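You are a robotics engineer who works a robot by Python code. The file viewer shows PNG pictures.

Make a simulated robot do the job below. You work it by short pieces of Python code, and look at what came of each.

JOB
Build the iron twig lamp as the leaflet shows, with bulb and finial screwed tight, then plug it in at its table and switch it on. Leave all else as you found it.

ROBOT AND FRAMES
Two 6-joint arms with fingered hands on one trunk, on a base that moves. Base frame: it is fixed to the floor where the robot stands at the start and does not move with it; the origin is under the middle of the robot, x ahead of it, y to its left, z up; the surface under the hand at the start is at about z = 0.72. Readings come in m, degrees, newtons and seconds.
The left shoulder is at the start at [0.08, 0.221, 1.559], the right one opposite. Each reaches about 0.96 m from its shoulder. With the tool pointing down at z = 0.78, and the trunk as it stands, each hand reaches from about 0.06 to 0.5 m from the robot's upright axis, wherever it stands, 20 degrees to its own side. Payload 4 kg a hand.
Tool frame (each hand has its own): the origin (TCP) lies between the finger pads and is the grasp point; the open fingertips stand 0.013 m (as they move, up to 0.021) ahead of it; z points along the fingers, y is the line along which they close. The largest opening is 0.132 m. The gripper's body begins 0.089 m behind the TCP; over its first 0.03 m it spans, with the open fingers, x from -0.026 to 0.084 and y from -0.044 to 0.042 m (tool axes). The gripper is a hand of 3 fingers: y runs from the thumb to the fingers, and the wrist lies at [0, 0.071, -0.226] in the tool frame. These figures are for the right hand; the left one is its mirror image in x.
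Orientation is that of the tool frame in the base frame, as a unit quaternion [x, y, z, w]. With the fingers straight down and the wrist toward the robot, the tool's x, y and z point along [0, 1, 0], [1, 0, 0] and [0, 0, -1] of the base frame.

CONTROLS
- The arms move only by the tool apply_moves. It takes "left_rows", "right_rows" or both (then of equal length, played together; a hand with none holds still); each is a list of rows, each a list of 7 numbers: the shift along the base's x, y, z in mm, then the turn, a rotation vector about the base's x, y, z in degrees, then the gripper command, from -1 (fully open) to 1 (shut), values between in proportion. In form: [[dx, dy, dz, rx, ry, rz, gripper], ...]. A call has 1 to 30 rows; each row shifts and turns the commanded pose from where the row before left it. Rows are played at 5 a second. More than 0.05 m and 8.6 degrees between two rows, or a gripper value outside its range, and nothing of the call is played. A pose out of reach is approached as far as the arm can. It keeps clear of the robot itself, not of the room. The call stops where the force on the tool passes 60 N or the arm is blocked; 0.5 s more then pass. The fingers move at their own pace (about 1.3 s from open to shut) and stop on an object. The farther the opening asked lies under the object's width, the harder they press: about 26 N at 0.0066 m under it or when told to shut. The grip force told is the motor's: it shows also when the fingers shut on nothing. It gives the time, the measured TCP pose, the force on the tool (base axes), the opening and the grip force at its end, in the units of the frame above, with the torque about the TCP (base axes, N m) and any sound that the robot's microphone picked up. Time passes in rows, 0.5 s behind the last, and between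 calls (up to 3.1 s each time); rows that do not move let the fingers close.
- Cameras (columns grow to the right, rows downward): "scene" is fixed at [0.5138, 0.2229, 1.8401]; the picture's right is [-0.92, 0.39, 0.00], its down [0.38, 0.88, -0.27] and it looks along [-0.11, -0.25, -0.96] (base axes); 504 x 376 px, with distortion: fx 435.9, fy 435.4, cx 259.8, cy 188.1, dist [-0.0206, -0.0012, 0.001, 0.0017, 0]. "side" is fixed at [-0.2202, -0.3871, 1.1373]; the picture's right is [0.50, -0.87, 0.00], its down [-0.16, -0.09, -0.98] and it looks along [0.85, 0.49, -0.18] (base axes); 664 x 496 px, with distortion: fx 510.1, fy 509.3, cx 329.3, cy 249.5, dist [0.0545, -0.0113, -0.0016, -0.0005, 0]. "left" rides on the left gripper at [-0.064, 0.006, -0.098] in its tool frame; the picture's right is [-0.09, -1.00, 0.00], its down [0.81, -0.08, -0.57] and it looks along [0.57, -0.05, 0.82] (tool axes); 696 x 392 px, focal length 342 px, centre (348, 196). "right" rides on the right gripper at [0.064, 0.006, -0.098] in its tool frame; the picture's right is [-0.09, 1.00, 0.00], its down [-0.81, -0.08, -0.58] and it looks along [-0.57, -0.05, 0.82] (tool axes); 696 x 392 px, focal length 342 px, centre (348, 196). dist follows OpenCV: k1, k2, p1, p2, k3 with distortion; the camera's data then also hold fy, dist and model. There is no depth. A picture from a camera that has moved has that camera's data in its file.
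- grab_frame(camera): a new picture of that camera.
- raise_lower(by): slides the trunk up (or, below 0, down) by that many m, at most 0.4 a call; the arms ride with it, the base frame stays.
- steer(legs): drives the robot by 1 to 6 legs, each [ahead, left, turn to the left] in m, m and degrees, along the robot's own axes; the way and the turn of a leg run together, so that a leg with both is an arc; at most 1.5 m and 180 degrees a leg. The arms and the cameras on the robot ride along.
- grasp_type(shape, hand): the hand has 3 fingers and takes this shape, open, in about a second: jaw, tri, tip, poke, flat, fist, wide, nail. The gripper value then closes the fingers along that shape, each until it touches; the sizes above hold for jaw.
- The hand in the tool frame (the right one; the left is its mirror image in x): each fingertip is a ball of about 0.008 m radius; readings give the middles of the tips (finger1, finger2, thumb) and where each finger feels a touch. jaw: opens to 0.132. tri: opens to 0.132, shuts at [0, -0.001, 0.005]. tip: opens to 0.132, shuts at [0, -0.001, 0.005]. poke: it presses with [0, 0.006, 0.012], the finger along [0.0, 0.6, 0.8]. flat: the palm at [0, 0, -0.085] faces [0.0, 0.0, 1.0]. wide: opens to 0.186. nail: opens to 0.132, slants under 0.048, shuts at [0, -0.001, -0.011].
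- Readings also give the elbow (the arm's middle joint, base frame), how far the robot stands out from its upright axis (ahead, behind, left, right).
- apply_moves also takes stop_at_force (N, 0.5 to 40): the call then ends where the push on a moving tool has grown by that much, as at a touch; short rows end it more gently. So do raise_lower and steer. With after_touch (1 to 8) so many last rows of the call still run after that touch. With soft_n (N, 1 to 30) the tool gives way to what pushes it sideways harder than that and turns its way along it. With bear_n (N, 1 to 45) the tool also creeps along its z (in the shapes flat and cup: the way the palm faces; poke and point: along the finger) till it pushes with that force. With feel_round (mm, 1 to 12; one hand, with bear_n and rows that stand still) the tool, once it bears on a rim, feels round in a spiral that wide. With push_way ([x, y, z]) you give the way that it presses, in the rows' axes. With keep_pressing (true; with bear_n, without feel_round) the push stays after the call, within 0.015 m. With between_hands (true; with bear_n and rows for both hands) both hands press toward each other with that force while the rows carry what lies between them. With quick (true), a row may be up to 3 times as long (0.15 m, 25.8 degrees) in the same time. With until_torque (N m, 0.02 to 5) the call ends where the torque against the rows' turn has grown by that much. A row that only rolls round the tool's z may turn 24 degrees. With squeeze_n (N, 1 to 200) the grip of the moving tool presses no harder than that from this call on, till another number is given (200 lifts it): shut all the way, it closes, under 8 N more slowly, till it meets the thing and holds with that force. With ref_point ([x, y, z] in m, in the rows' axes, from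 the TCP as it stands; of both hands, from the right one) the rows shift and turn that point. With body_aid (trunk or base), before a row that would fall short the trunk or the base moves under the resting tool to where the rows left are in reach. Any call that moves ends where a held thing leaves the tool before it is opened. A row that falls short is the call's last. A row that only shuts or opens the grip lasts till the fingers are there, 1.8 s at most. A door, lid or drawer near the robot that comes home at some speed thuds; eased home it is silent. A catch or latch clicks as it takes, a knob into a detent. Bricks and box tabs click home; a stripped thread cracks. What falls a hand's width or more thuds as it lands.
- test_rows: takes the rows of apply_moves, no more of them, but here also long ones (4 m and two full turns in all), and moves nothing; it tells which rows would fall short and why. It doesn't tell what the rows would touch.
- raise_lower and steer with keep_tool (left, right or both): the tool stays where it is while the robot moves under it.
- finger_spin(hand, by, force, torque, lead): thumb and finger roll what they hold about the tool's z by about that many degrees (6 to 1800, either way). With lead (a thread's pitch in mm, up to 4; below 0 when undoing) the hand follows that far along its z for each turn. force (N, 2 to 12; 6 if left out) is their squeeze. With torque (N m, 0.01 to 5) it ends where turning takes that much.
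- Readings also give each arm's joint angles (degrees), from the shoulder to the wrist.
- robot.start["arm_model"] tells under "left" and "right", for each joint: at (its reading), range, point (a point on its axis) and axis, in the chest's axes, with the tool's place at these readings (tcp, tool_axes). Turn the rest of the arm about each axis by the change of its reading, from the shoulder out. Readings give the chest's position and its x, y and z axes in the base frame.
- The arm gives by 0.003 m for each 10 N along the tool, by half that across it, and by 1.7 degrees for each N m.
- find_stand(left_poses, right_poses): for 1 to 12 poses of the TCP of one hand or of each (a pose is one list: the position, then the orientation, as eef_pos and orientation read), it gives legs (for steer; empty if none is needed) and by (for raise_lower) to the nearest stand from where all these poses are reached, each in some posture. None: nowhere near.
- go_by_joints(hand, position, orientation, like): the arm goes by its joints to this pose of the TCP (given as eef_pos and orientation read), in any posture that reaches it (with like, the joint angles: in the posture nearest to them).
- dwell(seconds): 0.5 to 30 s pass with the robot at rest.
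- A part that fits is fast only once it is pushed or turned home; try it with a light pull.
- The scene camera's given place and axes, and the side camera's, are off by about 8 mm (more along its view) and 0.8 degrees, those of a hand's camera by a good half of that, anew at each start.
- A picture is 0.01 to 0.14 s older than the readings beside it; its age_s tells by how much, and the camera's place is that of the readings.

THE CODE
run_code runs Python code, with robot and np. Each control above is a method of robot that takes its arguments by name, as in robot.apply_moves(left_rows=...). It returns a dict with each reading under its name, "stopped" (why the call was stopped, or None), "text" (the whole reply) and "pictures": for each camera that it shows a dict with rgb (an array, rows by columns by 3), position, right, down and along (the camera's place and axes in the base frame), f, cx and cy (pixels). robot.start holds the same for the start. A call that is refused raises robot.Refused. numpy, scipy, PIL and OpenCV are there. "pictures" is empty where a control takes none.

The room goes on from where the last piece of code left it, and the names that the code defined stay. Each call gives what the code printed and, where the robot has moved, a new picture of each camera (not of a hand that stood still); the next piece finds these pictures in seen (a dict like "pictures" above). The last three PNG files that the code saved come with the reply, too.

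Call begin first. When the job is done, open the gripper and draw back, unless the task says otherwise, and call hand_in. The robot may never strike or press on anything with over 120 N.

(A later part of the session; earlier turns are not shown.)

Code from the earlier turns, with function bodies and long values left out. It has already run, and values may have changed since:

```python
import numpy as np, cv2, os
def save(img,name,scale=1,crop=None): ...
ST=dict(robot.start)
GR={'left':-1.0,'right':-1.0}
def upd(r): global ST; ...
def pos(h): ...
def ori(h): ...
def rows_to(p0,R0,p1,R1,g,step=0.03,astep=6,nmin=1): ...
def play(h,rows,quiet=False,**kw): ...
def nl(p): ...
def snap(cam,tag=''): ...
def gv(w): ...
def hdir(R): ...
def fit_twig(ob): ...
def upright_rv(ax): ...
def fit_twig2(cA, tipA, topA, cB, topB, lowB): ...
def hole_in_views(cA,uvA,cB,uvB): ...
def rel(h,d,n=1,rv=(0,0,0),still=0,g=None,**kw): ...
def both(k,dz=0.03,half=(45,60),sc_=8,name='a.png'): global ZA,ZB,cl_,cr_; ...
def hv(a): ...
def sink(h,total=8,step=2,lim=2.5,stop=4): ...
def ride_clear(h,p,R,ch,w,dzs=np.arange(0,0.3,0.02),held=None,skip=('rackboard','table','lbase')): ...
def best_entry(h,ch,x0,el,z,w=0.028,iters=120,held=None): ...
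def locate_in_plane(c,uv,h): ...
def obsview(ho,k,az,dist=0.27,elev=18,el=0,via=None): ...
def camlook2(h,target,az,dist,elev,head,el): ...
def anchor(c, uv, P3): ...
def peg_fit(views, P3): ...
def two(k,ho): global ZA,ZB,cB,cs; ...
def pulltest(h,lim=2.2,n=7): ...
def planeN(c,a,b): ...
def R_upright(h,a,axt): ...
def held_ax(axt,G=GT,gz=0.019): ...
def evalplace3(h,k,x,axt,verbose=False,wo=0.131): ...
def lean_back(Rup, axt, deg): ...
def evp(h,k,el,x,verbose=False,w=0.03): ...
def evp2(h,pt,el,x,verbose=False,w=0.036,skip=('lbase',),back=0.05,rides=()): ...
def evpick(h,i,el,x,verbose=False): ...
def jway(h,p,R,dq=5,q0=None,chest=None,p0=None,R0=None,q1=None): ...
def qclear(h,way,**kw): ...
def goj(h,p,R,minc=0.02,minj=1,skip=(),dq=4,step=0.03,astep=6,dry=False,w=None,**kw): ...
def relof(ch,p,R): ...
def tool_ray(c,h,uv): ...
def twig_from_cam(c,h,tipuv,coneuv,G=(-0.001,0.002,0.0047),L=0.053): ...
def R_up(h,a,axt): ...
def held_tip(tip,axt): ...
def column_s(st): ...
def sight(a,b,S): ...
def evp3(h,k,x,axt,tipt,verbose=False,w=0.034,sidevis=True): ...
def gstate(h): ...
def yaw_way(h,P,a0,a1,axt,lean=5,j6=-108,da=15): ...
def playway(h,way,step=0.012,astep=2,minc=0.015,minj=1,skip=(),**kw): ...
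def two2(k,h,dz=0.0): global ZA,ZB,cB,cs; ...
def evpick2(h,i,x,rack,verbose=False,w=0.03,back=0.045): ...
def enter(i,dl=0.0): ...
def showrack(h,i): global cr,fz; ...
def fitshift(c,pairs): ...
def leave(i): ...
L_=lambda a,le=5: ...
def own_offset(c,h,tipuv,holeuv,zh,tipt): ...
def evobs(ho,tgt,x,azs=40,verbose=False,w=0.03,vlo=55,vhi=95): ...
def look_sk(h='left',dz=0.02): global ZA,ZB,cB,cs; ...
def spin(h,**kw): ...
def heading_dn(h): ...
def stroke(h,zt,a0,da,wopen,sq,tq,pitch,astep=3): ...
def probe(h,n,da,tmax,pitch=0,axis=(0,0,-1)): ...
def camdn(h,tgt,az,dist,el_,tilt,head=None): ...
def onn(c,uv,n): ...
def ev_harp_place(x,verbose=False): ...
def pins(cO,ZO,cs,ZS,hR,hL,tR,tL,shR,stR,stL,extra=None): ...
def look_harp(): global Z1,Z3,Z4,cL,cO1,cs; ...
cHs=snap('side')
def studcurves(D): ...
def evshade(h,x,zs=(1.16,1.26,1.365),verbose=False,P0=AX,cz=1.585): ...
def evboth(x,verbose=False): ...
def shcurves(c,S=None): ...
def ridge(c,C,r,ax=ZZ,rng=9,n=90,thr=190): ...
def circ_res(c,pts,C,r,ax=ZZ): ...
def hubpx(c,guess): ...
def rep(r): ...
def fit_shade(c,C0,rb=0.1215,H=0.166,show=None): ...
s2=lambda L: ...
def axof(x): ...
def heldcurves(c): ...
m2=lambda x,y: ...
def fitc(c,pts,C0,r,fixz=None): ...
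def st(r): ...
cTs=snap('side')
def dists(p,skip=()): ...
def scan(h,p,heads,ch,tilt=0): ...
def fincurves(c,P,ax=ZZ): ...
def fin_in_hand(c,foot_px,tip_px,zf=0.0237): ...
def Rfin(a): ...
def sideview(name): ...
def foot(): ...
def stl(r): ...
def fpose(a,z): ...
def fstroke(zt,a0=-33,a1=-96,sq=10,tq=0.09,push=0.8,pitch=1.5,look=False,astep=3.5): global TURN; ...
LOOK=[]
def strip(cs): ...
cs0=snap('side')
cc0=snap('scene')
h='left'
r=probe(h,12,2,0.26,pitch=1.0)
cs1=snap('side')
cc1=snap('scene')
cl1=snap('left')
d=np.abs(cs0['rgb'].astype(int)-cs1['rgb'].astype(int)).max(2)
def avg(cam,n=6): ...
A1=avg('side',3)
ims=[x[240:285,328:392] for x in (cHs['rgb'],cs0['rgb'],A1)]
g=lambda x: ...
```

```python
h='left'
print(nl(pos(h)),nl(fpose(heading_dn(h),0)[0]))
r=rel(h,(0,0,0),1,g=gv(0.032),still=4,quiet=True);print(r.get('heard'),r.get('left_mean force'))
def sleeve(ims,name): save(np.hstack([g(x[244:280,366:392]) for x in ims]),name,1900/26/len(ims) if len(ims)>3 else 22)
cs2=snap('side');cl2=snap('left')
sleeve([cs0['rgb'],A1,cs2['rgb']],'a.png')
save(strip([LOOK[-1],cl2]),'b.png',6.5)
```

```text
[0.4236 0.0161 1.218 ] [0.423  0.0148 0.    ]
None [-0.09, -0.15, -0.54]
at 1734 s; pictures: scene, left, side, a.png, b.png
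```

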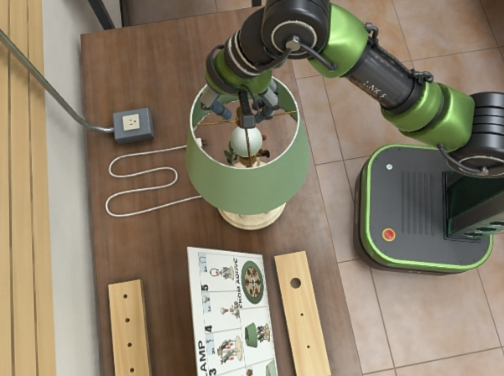

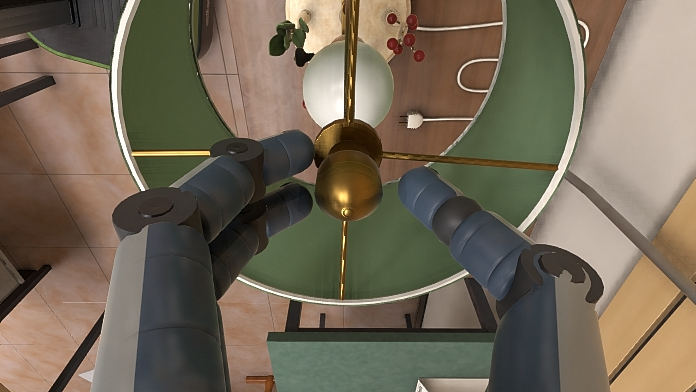

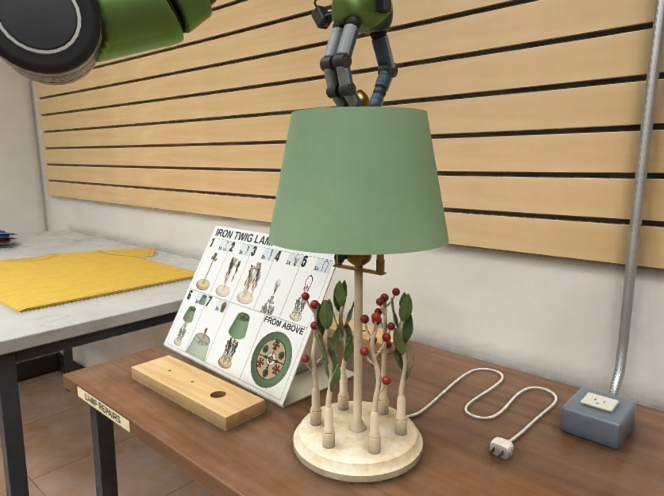

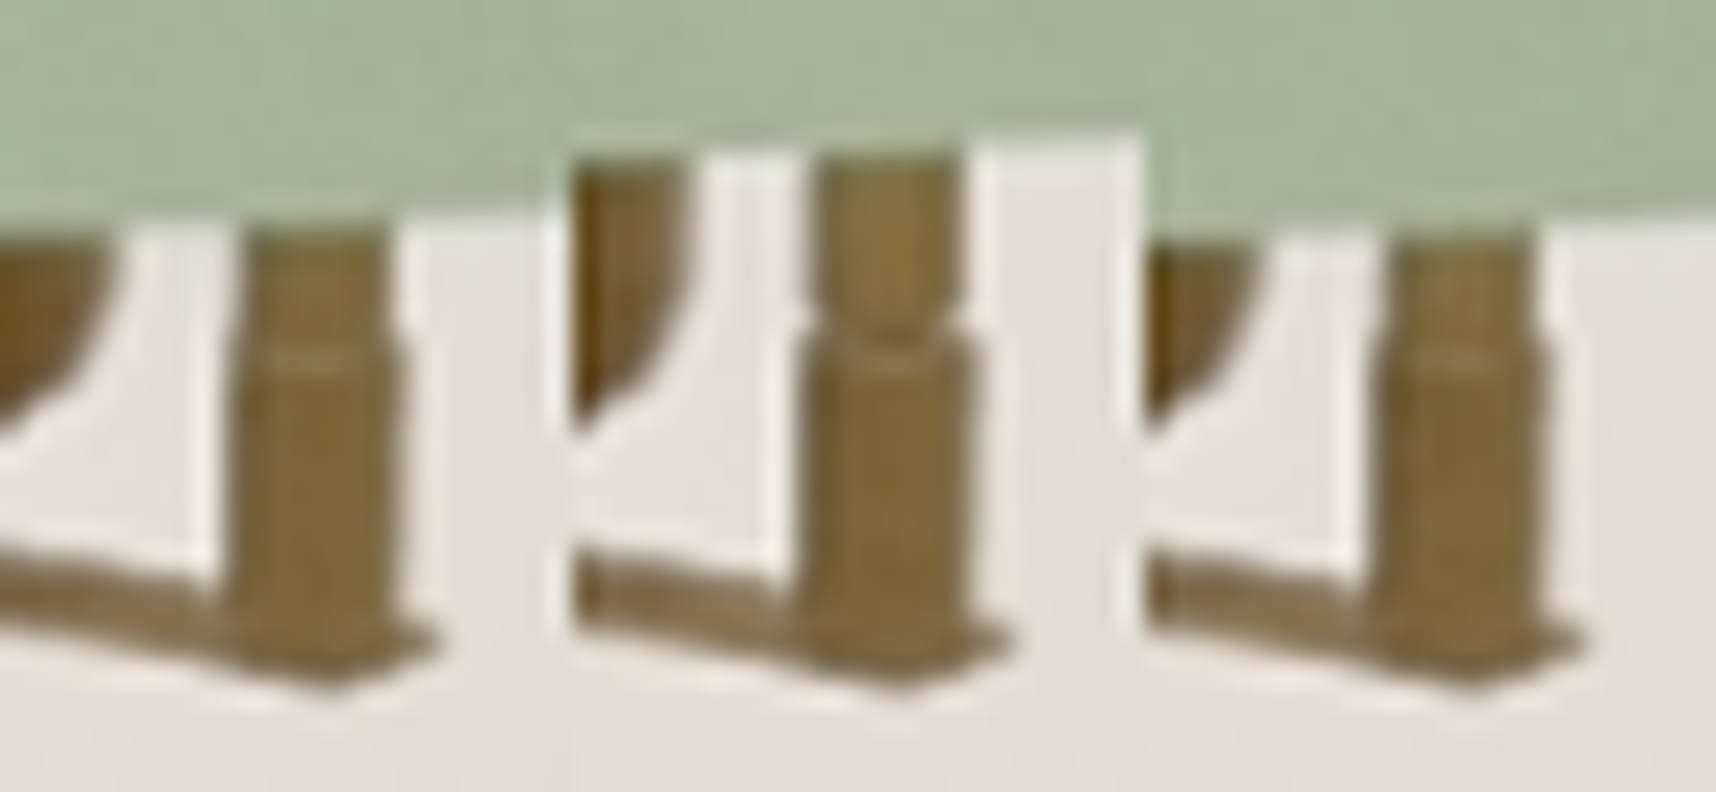

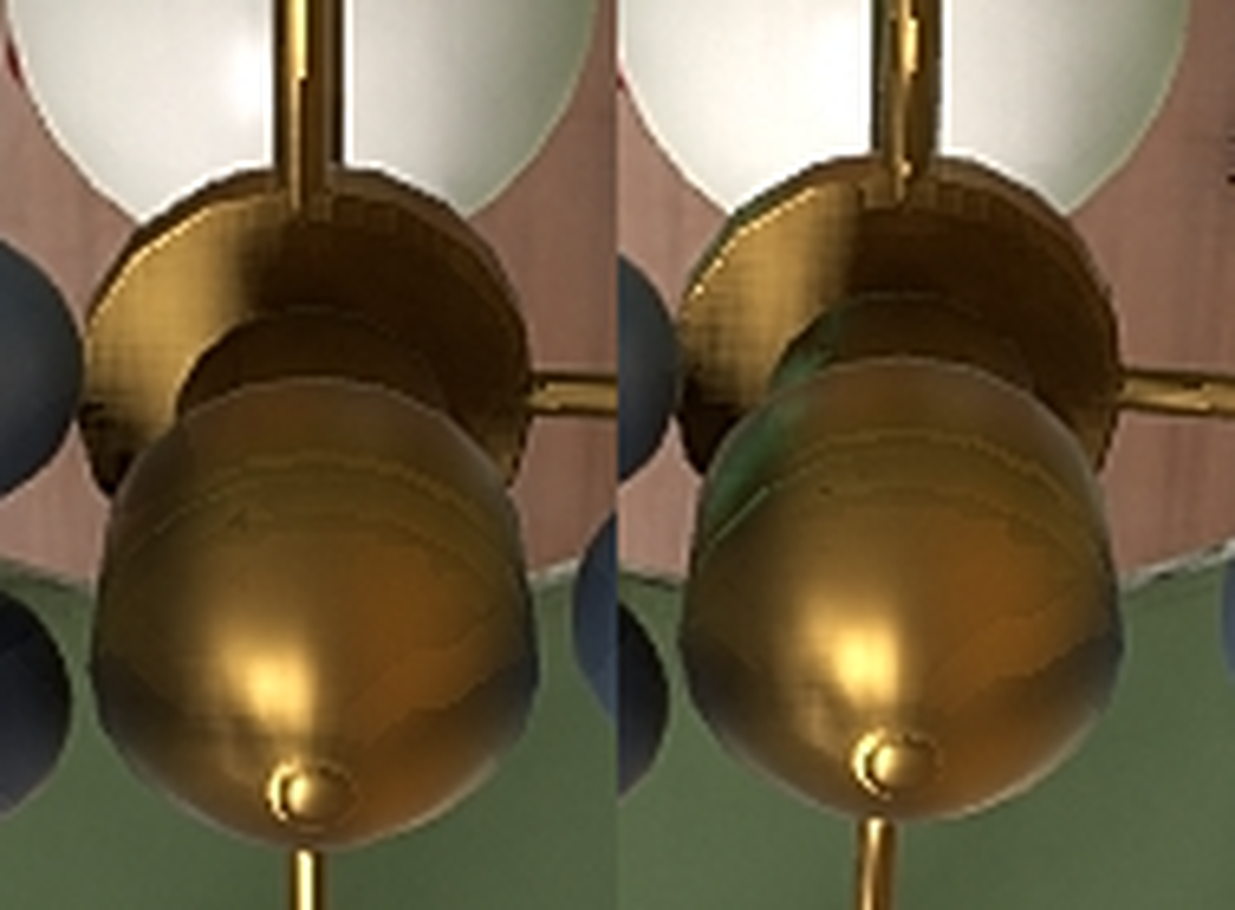

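```python
h='left'
ZS=1.2185
def goto_f(a0,zt):
    ac=heading_dn('left');rows=[];pp,RR=pos('left'),ori('left')
    for a in np.linspace(ac,a0,max(2,int(abs(a0-ac)/8)+2))[1:]:
        p1,R1=fpose(a,zt);rows+=rows_to(pp,RR,p1,R1,GR['left'],0.01,8.4);pp,RR=p1,R1
    play('left',rows+[[0,0,0,0,0,0,GR['left']]],quiet=True)
    for _ in range(3):
        e=(pp-pos('left'))*1000
        if np.linalg.norm(e)>0.9: rel('left',e*0.8,1,still=1,quiet=True)
def sf(r):
    F=np.array(r.get('left_mean force') or r['left_contact_force'])
    print('tcp',np.round(nl(pos('left')),4),'F nl',np.round(nl(F),2),'T',np.round(nl(r['left_torque']),2),'w',r['left_width'],r['stopped'] and 'stopped',r.get('heard'));return F
goto_f(-40,ZS)
r=rel(h,(0,0,0),1,g=1,still=3,squeeze_n=16,quiet=True);sf(r)
for i in range(9):
    r=rel(h,(0,0,-0.9),1,still=3,quiet=True);F=sf(r)
    if F[2]>9: break
cs3=snap('side');sleeve([cs0['rgb'],cs2['rgb'],cs3['rgb']],'a.png')
```

```text
tcp [0.4214 0.0159 1.2175] F nl [0.05 0.48 0.04] T [-0.01 -0.   -0.01] w 0.0169 None snap
tcp [0.4215 0.0158 1.2173] F nl [-0.68  1.51  1.5 ] T [-0.03  0.    0.01] w 0.0169 None None
tcp [0.4213 0.0159 1.2172] F nl [0.48 1.3  1.59] T [-0.01  0.03 -0.03] w 0.0173 None None
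tcp [0.4213 0.0159 1.217 ] F nl [0.49 1.35 4.34] T [-0.02  0.01  0.02] w 0.0174 None None
tcp [0.4225 0.0165 1.2171] F nl [0.45 1.36 5.79] T [-0.01  0.01 -0.05] w 0.0174 None None
tcp [0.4225 0.0164 1.217 ] F nl [-0.42  1.15  6.08] T [ 0.04 -0.04  0.  ] w 0.0179 None None
tcp [0.4225 0.0164 1.2169] F nl [-0.28  1.88  8.44] T [-0.05  0.02 -0.01] w 0.018 None None
tcp [0.4224 0.0163 1.2167] F nl [ 0.92  1.25 10.1 ] T [ 0.01  0.02 -0.03] w 0.0177 None None
at 1745 s; pictures: scene, left, side, a.png
```

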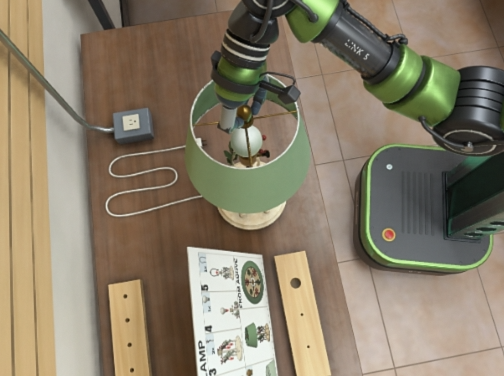

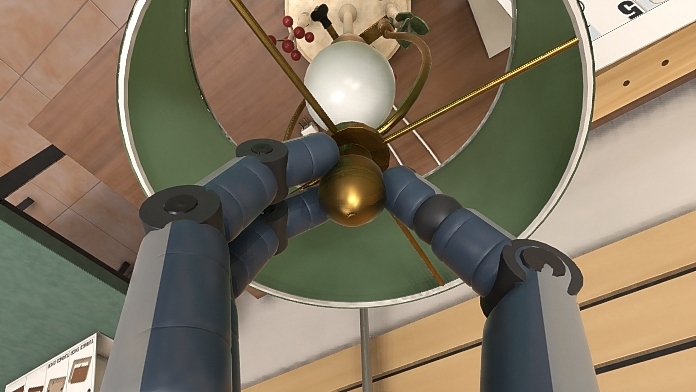

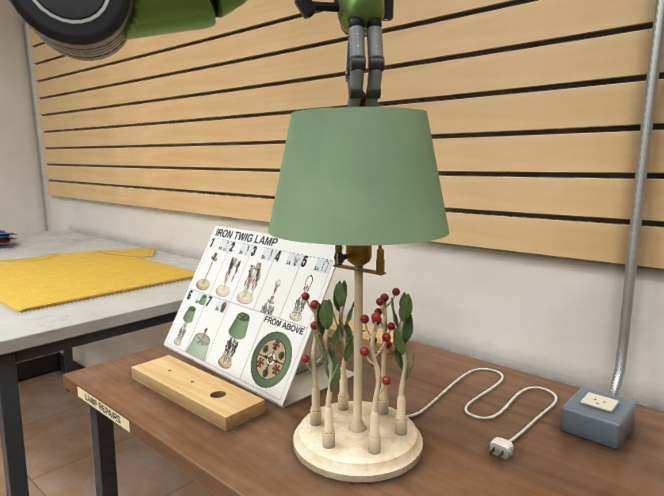

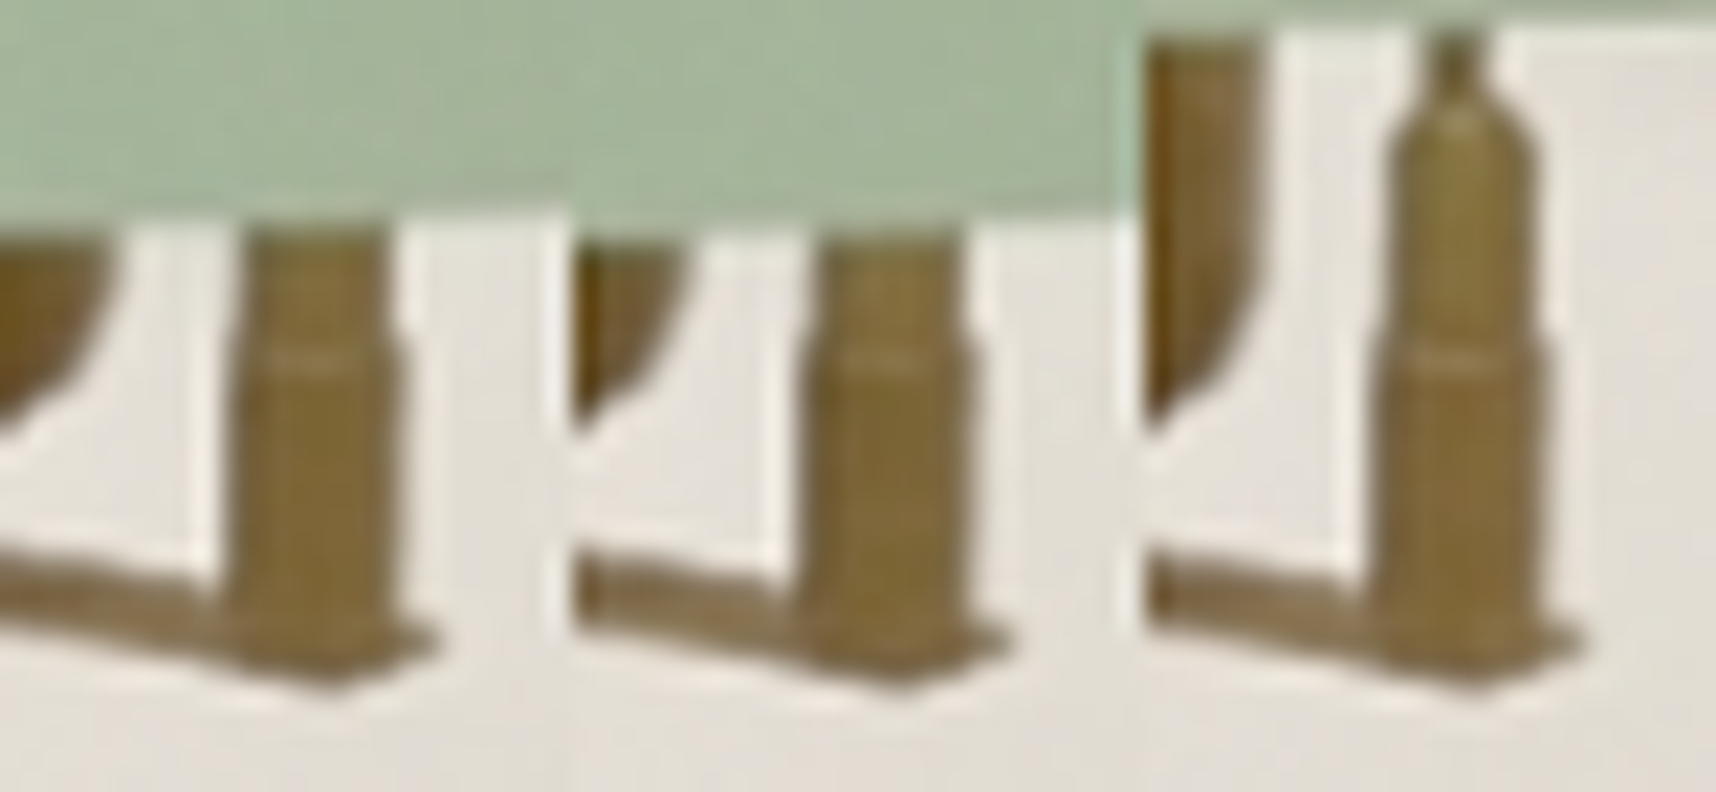

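```python
cl3=snap('left');cc3=snap('scene')
save(np.hstack([c['rgb'][70:310,255:460] for c in (cs0,cs3)]),'a.png',4.5)
save(np.hstack([c['rgb'][55:240,170:325] for c in (cc0,cc3)]),'b.png',5.5)
save(g(cl3['rgb'][90:240,280:430]),'c.png',6)
print(ST['left_fingertips'],ST['left_touch'])
```

```text
[[-0.0119, 0.0146, 0.0055], [0.0118, 0.015, 0.0048], [0.0009, -0.0165, 0.0027]] [[-0.0087, 0.0114, 0.0052], [0.0084, 0.01, 0.0055], [-0.0001, -0.011, 0.0032]]
at 1745 s; pictures: a.png, b.png, c.png
```

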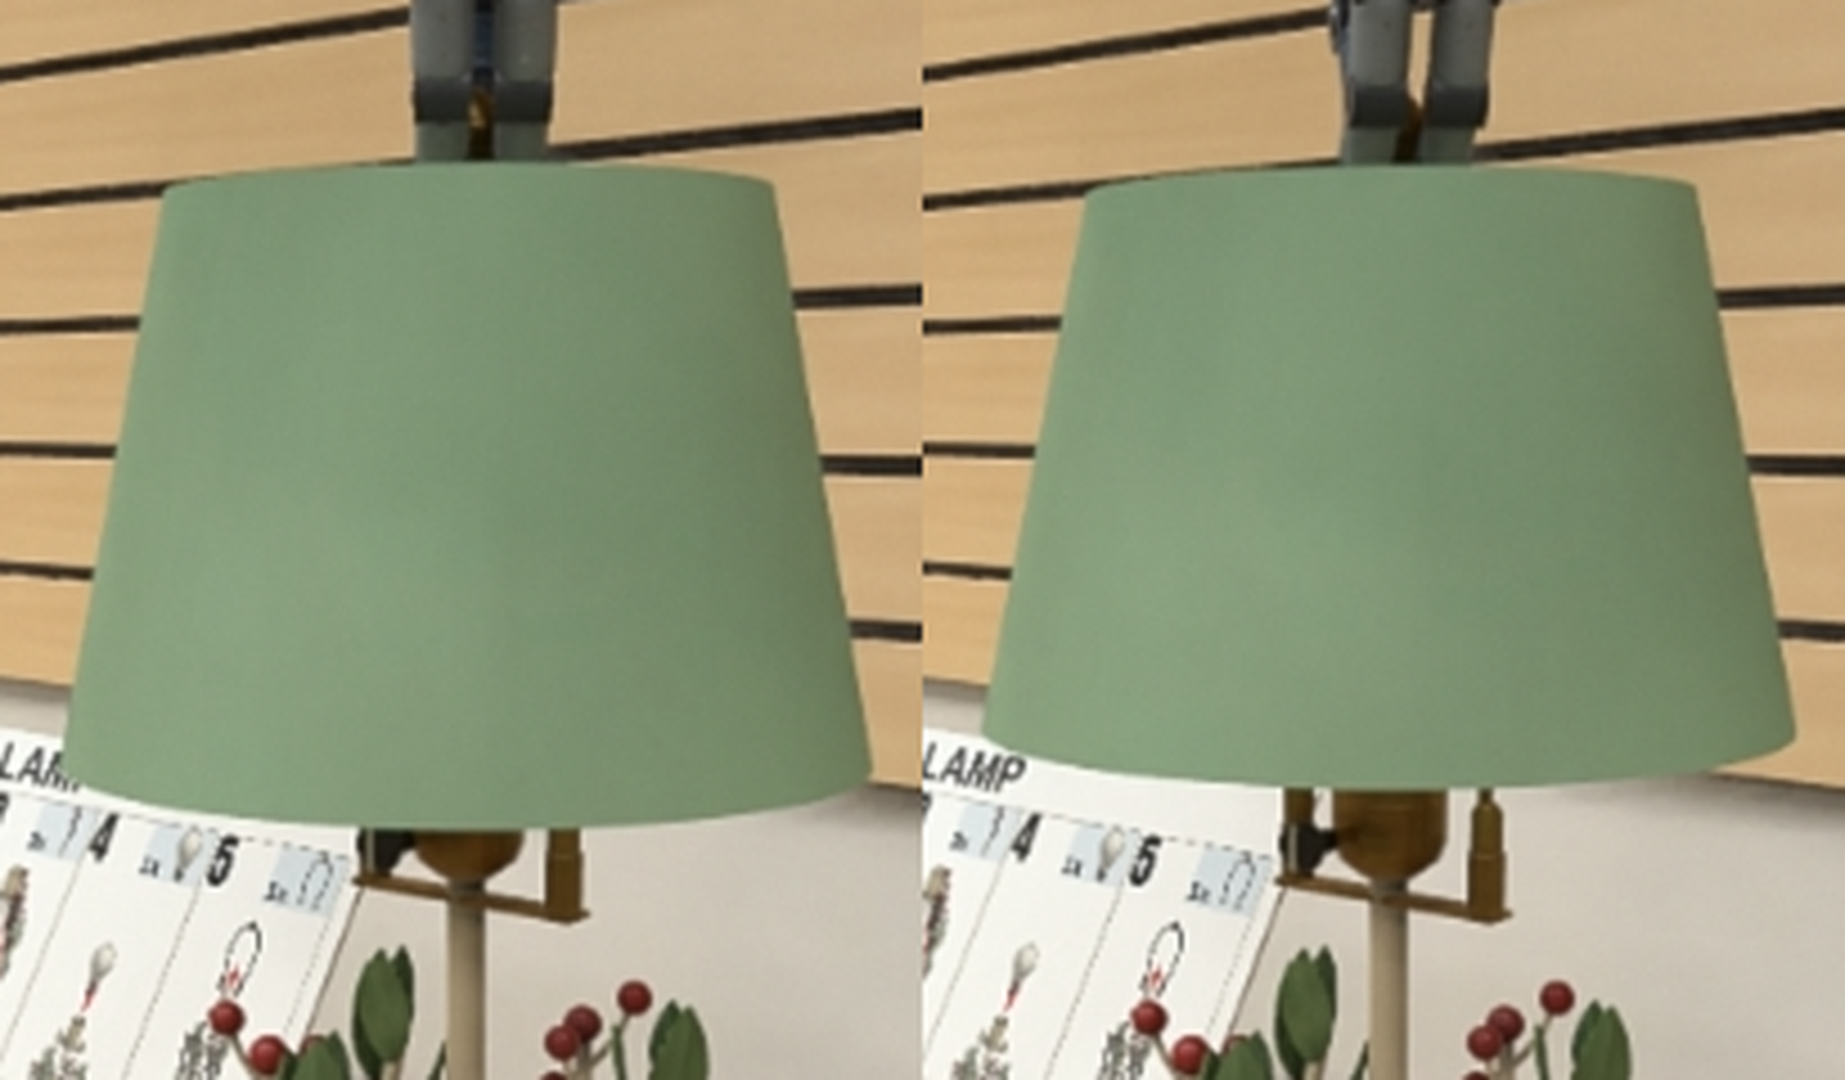

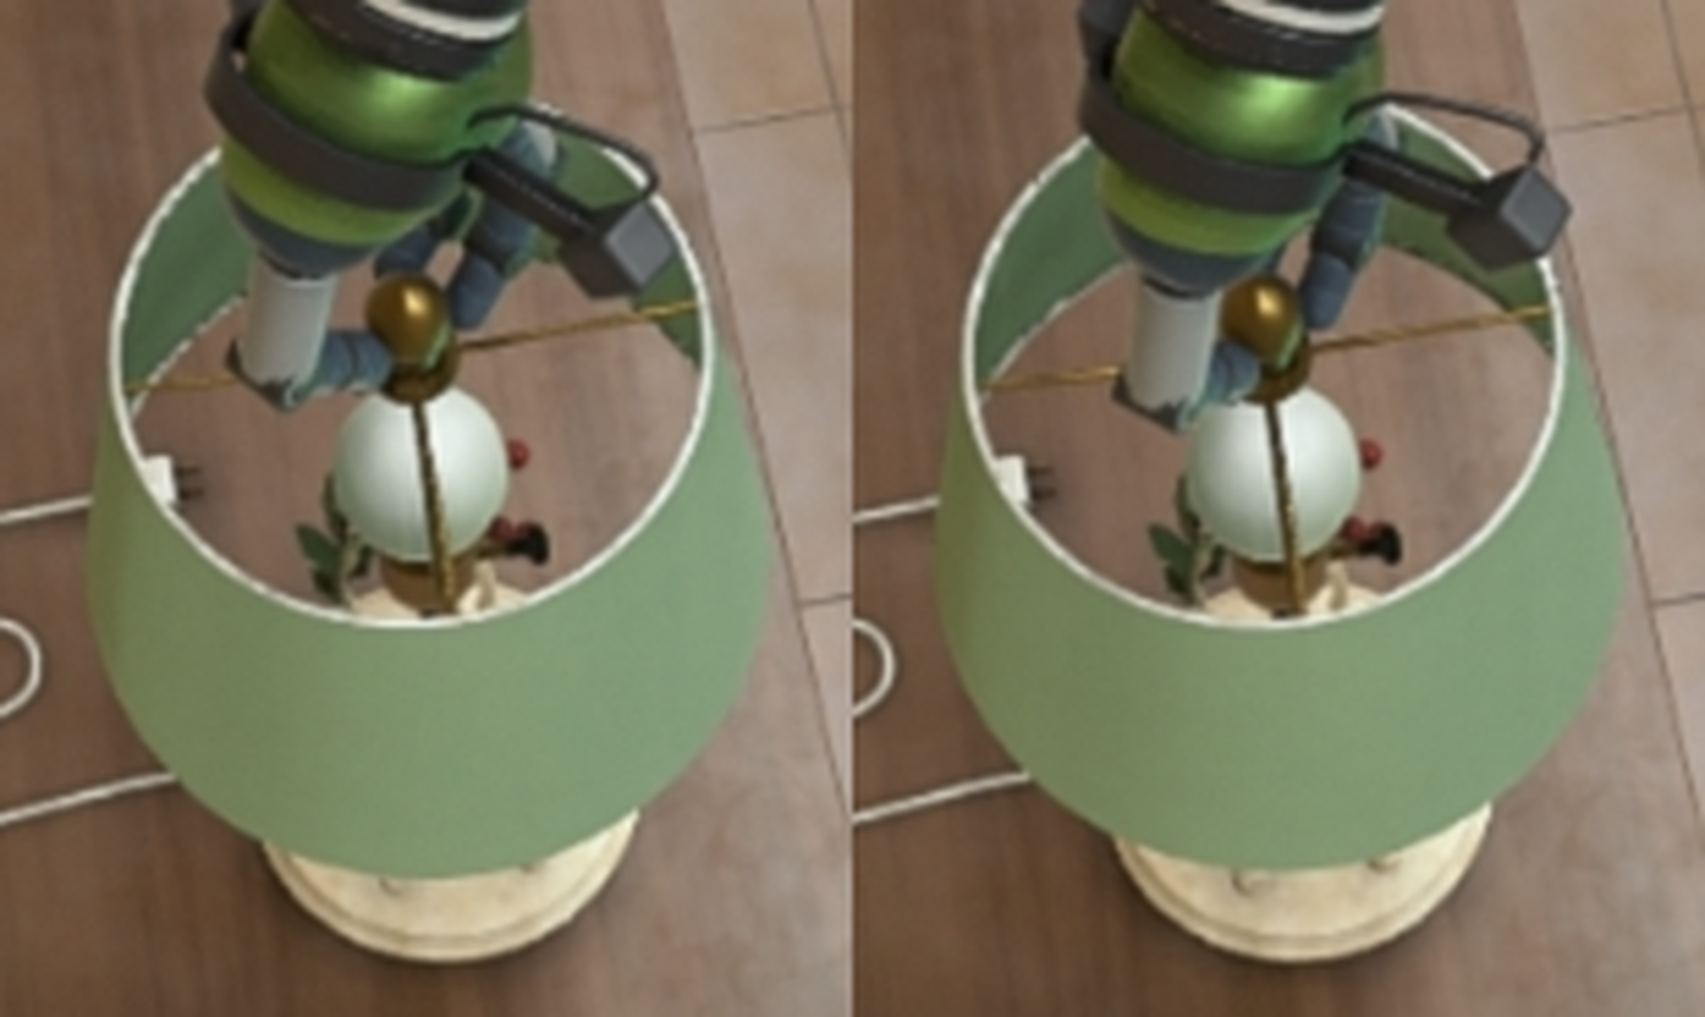

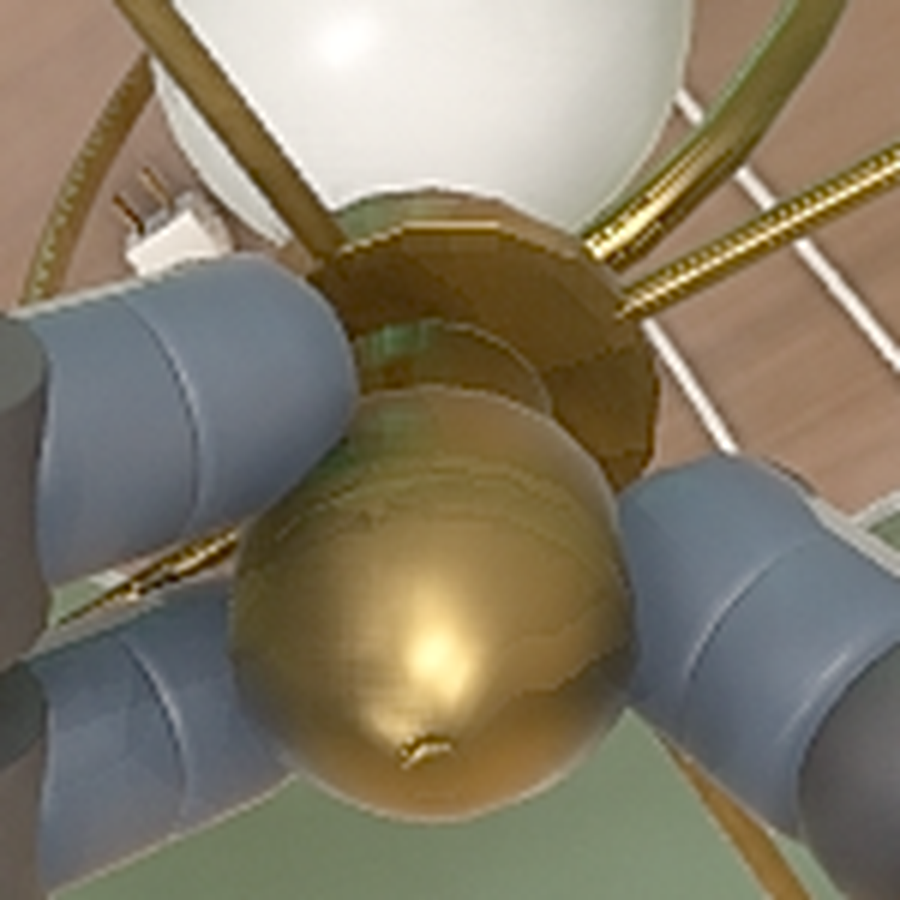

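```python
h='left'
def shade_edge(c):
    col=c['rgb'][225:275,396:404].astype(float).mean(1);v=col[:,0]+col[:,2]
    k=np.argmax(np.diff(v));w=np.clip(np.diff(v)[k-2:k+3],0,None);return 225+0.5+(w@np.arange(k-2,k+3))/w.sum()
print([round(shade_edge(c),2) for c in (cTs,cs0,cs1,cs2,cs3)])
for i in range(6):
    r=rel(h,(0,0,1.0),1,still=3,quiet=True);F=sf(r);print('   edge',round(shade_edge(snap('side')),2))
    if F[2]<1.0: break
```

```text
[np.float64(252.61), np.float64(252.67), np.float64(249.32), np.float64(252.97), np.float64(243.74)]
tcp [0.4225 0.0163 1.2168] F nl [0.52 1.48 8.48] T [ 0.04  0.01 -0.02] w 0.0177 None None
   edge 244.27
tcp [0.4225 0.0163 1.2169] F nl [-0.24  1.53  6.46] T [ 0.02  0.03 -0.04] w 0.0176 None None
   edge 244.31
tcp [0.4225 0.0163 1.217 ] F nl [-0.07  1.69  4.73] T [-0.    0.02 -0.04] w 0.0176 None None
   edge 244.29
tcp [0.4225 0.0163 1.2172] F nl [-0.22  1.58  3.06] T [-0.01  0.04 -0.03] w 0.0176 None None
   edge 244.39
tcp [0.4223 0.0163 1.2174] F nl [1.45 0.98 0.61] T [-0.    0.01 -0.03] w 0.0176 None None
   edge 246.28
at 1750 s; pictures: scene, side
```

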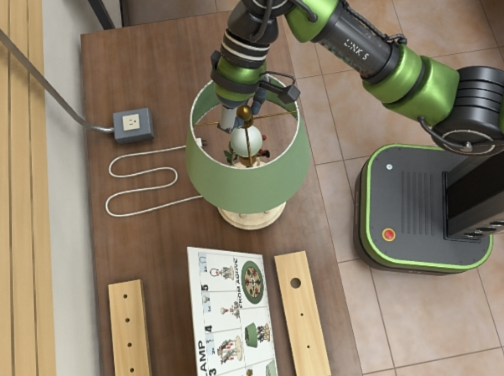

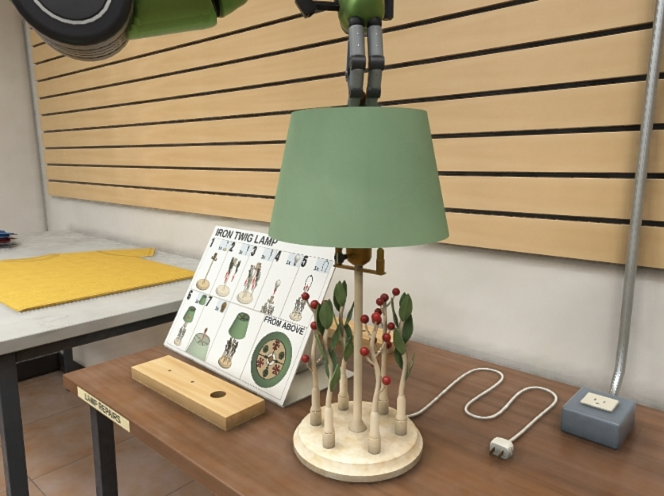

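```python
h='left'
r=rel(h,(0,0,0.4),1,still=3,quiet=True);F=sf(r);print('   edge',round(shade_edge(snap('side')),2))
r=rel(h,(0,0,0),1,g=gv(0.032),still=4,quiet=True);sf(r);cs4=snap('side');print('   edge',round(shade_edge(cs4),2))
r=upd(robot.dwell(seconds=4));cs5=snap('side');print('   edge',round(shade_edge(cs5),2),r.get('heard'))
save(np.hstack([c['rgb'][70:310,255:460] for c in (cTs,cs5)]),'a.png',4.5)
cl5=snap('left');save(g(cl5['rgb'][90:240,280:430]),'b.png',6)
```

```text
tcp [0.4223 0.0163 1.2174] F nl [1.85 1.19 0.34] T [-0.01 -0.02 -0.01] w 0.0176 None None
   edge 248.53
tcp [0.4215 0.0155 1.2172] F nl [ 0.41 -0.06  0.16] T [-0.02  0.03 -0.05] w 0.0328 None None
   edge 250.92
   edge 250.94 None
at 1756 s; pictures: scene, left, side, a.png, b.png
```

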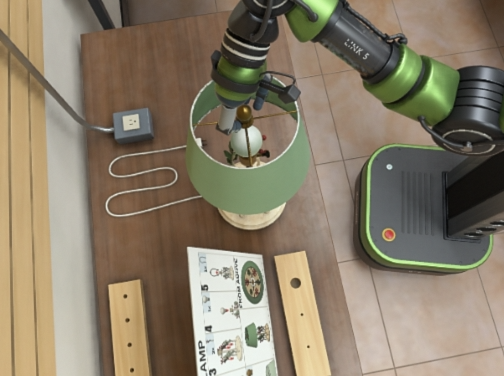

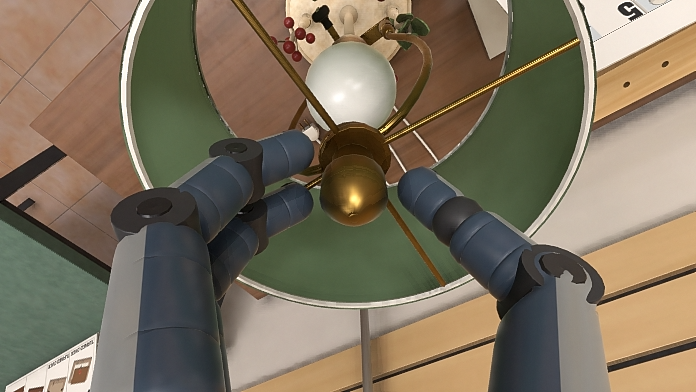

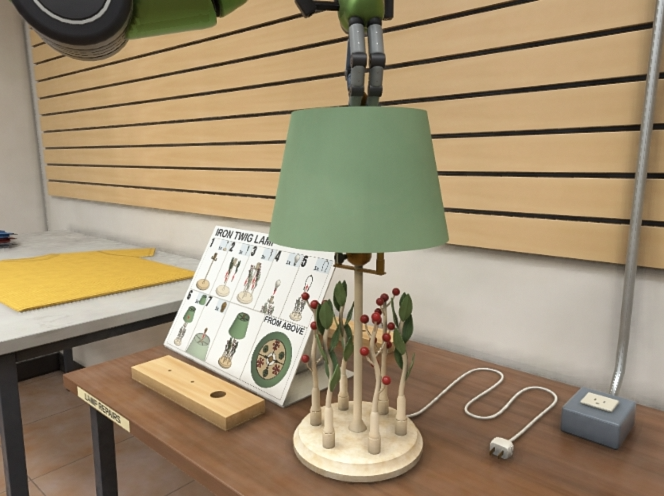

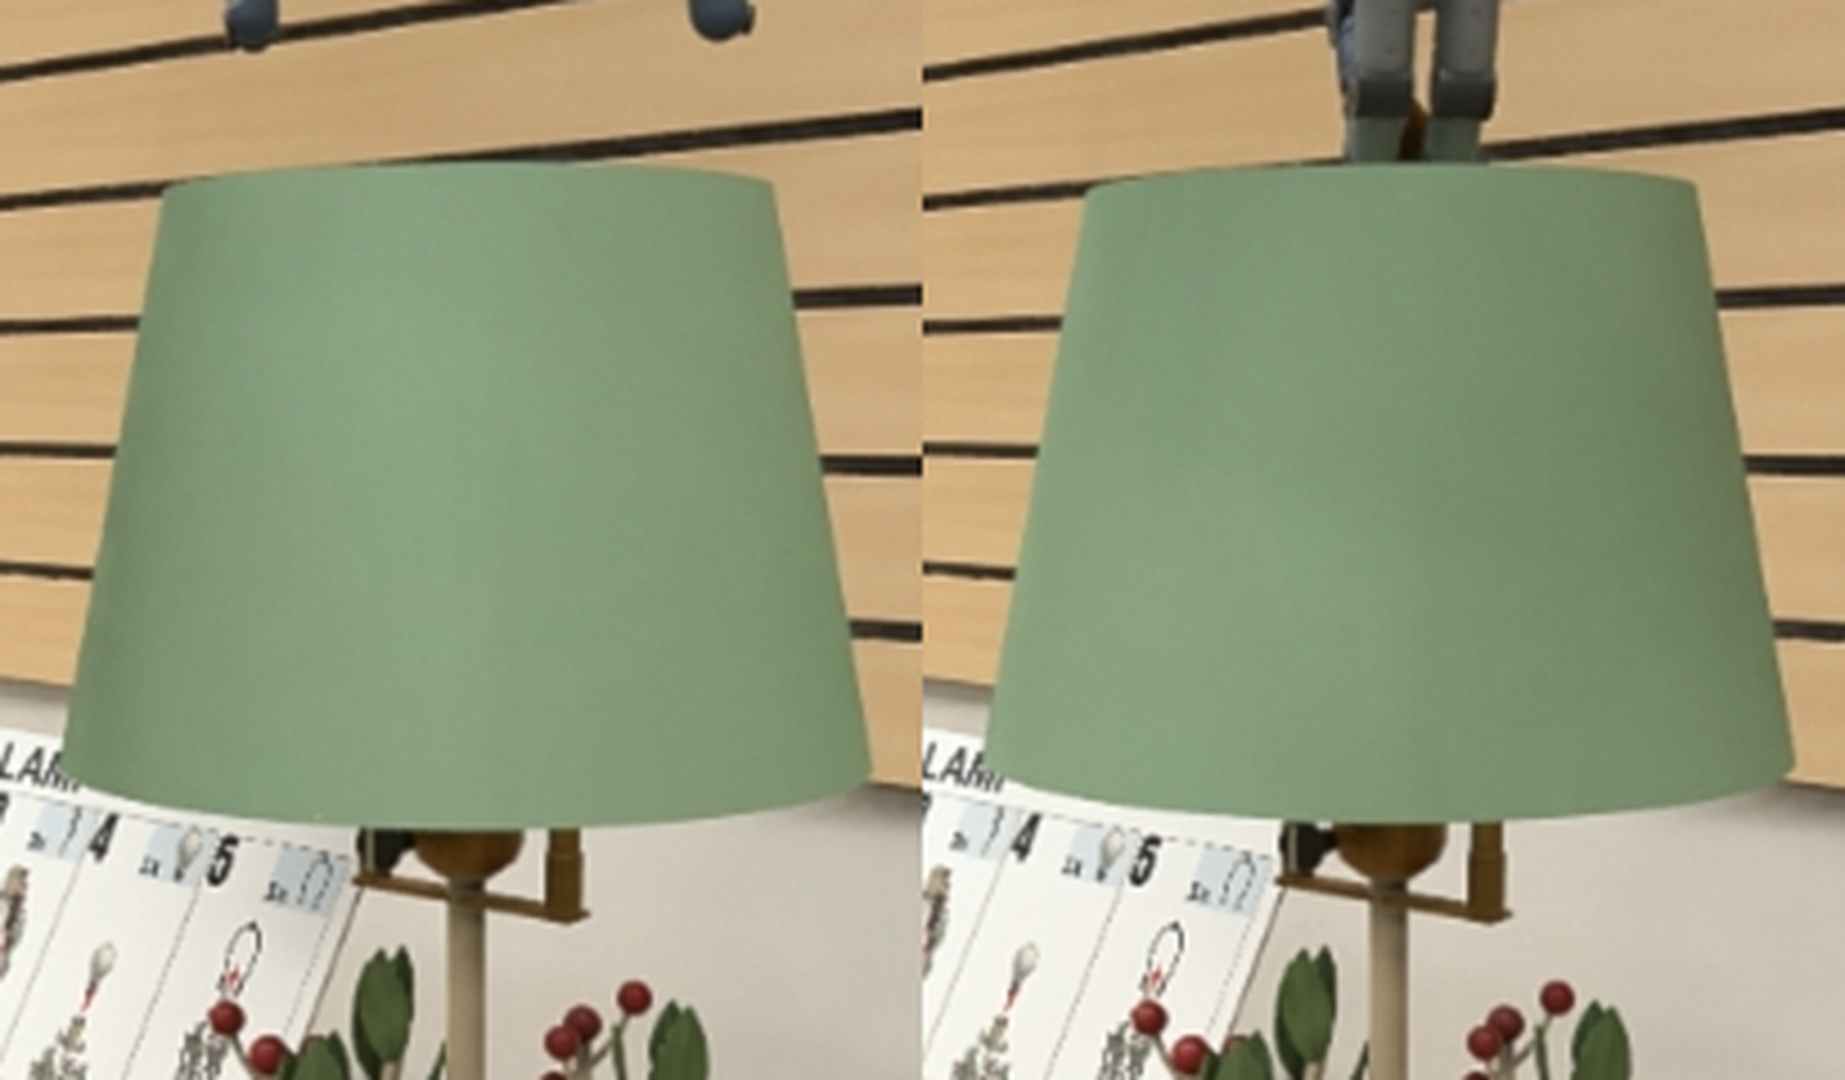

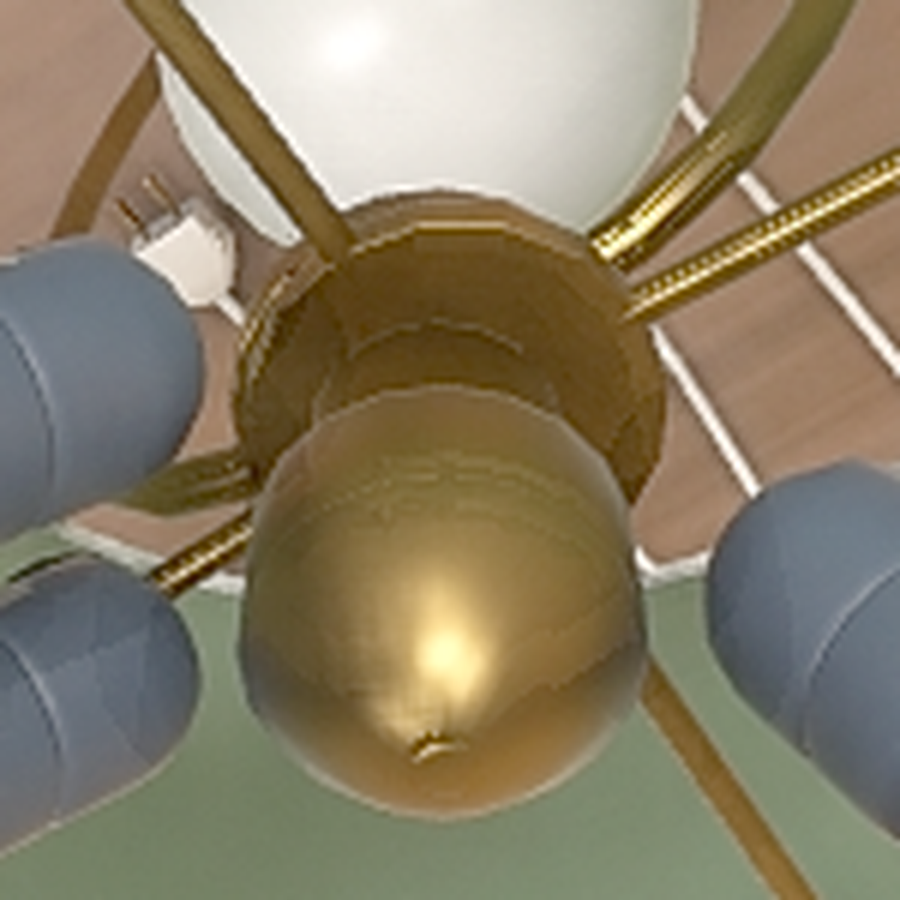

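```python
h='left'
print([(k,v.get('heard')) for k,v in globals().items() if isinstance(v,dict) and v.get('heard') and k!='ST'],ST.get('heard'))
r=rel(h,(0,0,0),1,g=1,still=3,squeeze_n=10,quiet=True);sf(r);print('   edge',round(shade_edge(snap('side')),2))
for i in range(7):
    r=rel(h,(0,0,0.7),1,still=3,quiet=True);F=sf(r);print('   edge',round(shade_edge(snap('side')),2))
    if F[2]<-3.6 or r.get('heard'): break
cs6=snap('side');sleeve([cs0['rgb'],cs5['rgb'],cs6['rgb']],'a.png')
```

```text
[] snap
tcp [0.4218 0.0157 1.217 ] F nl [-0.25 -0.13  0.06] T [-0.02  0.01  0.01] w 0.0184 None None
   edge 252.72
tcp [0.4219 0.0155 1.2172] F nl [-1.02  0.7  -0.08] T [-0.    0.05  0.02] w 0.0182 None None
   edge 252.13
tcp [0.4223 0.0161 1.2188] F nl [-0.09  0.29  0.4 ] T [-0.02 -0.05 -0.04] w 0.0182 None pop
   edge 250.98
at 1761 s; pictures: scene, left, side, a.png
```

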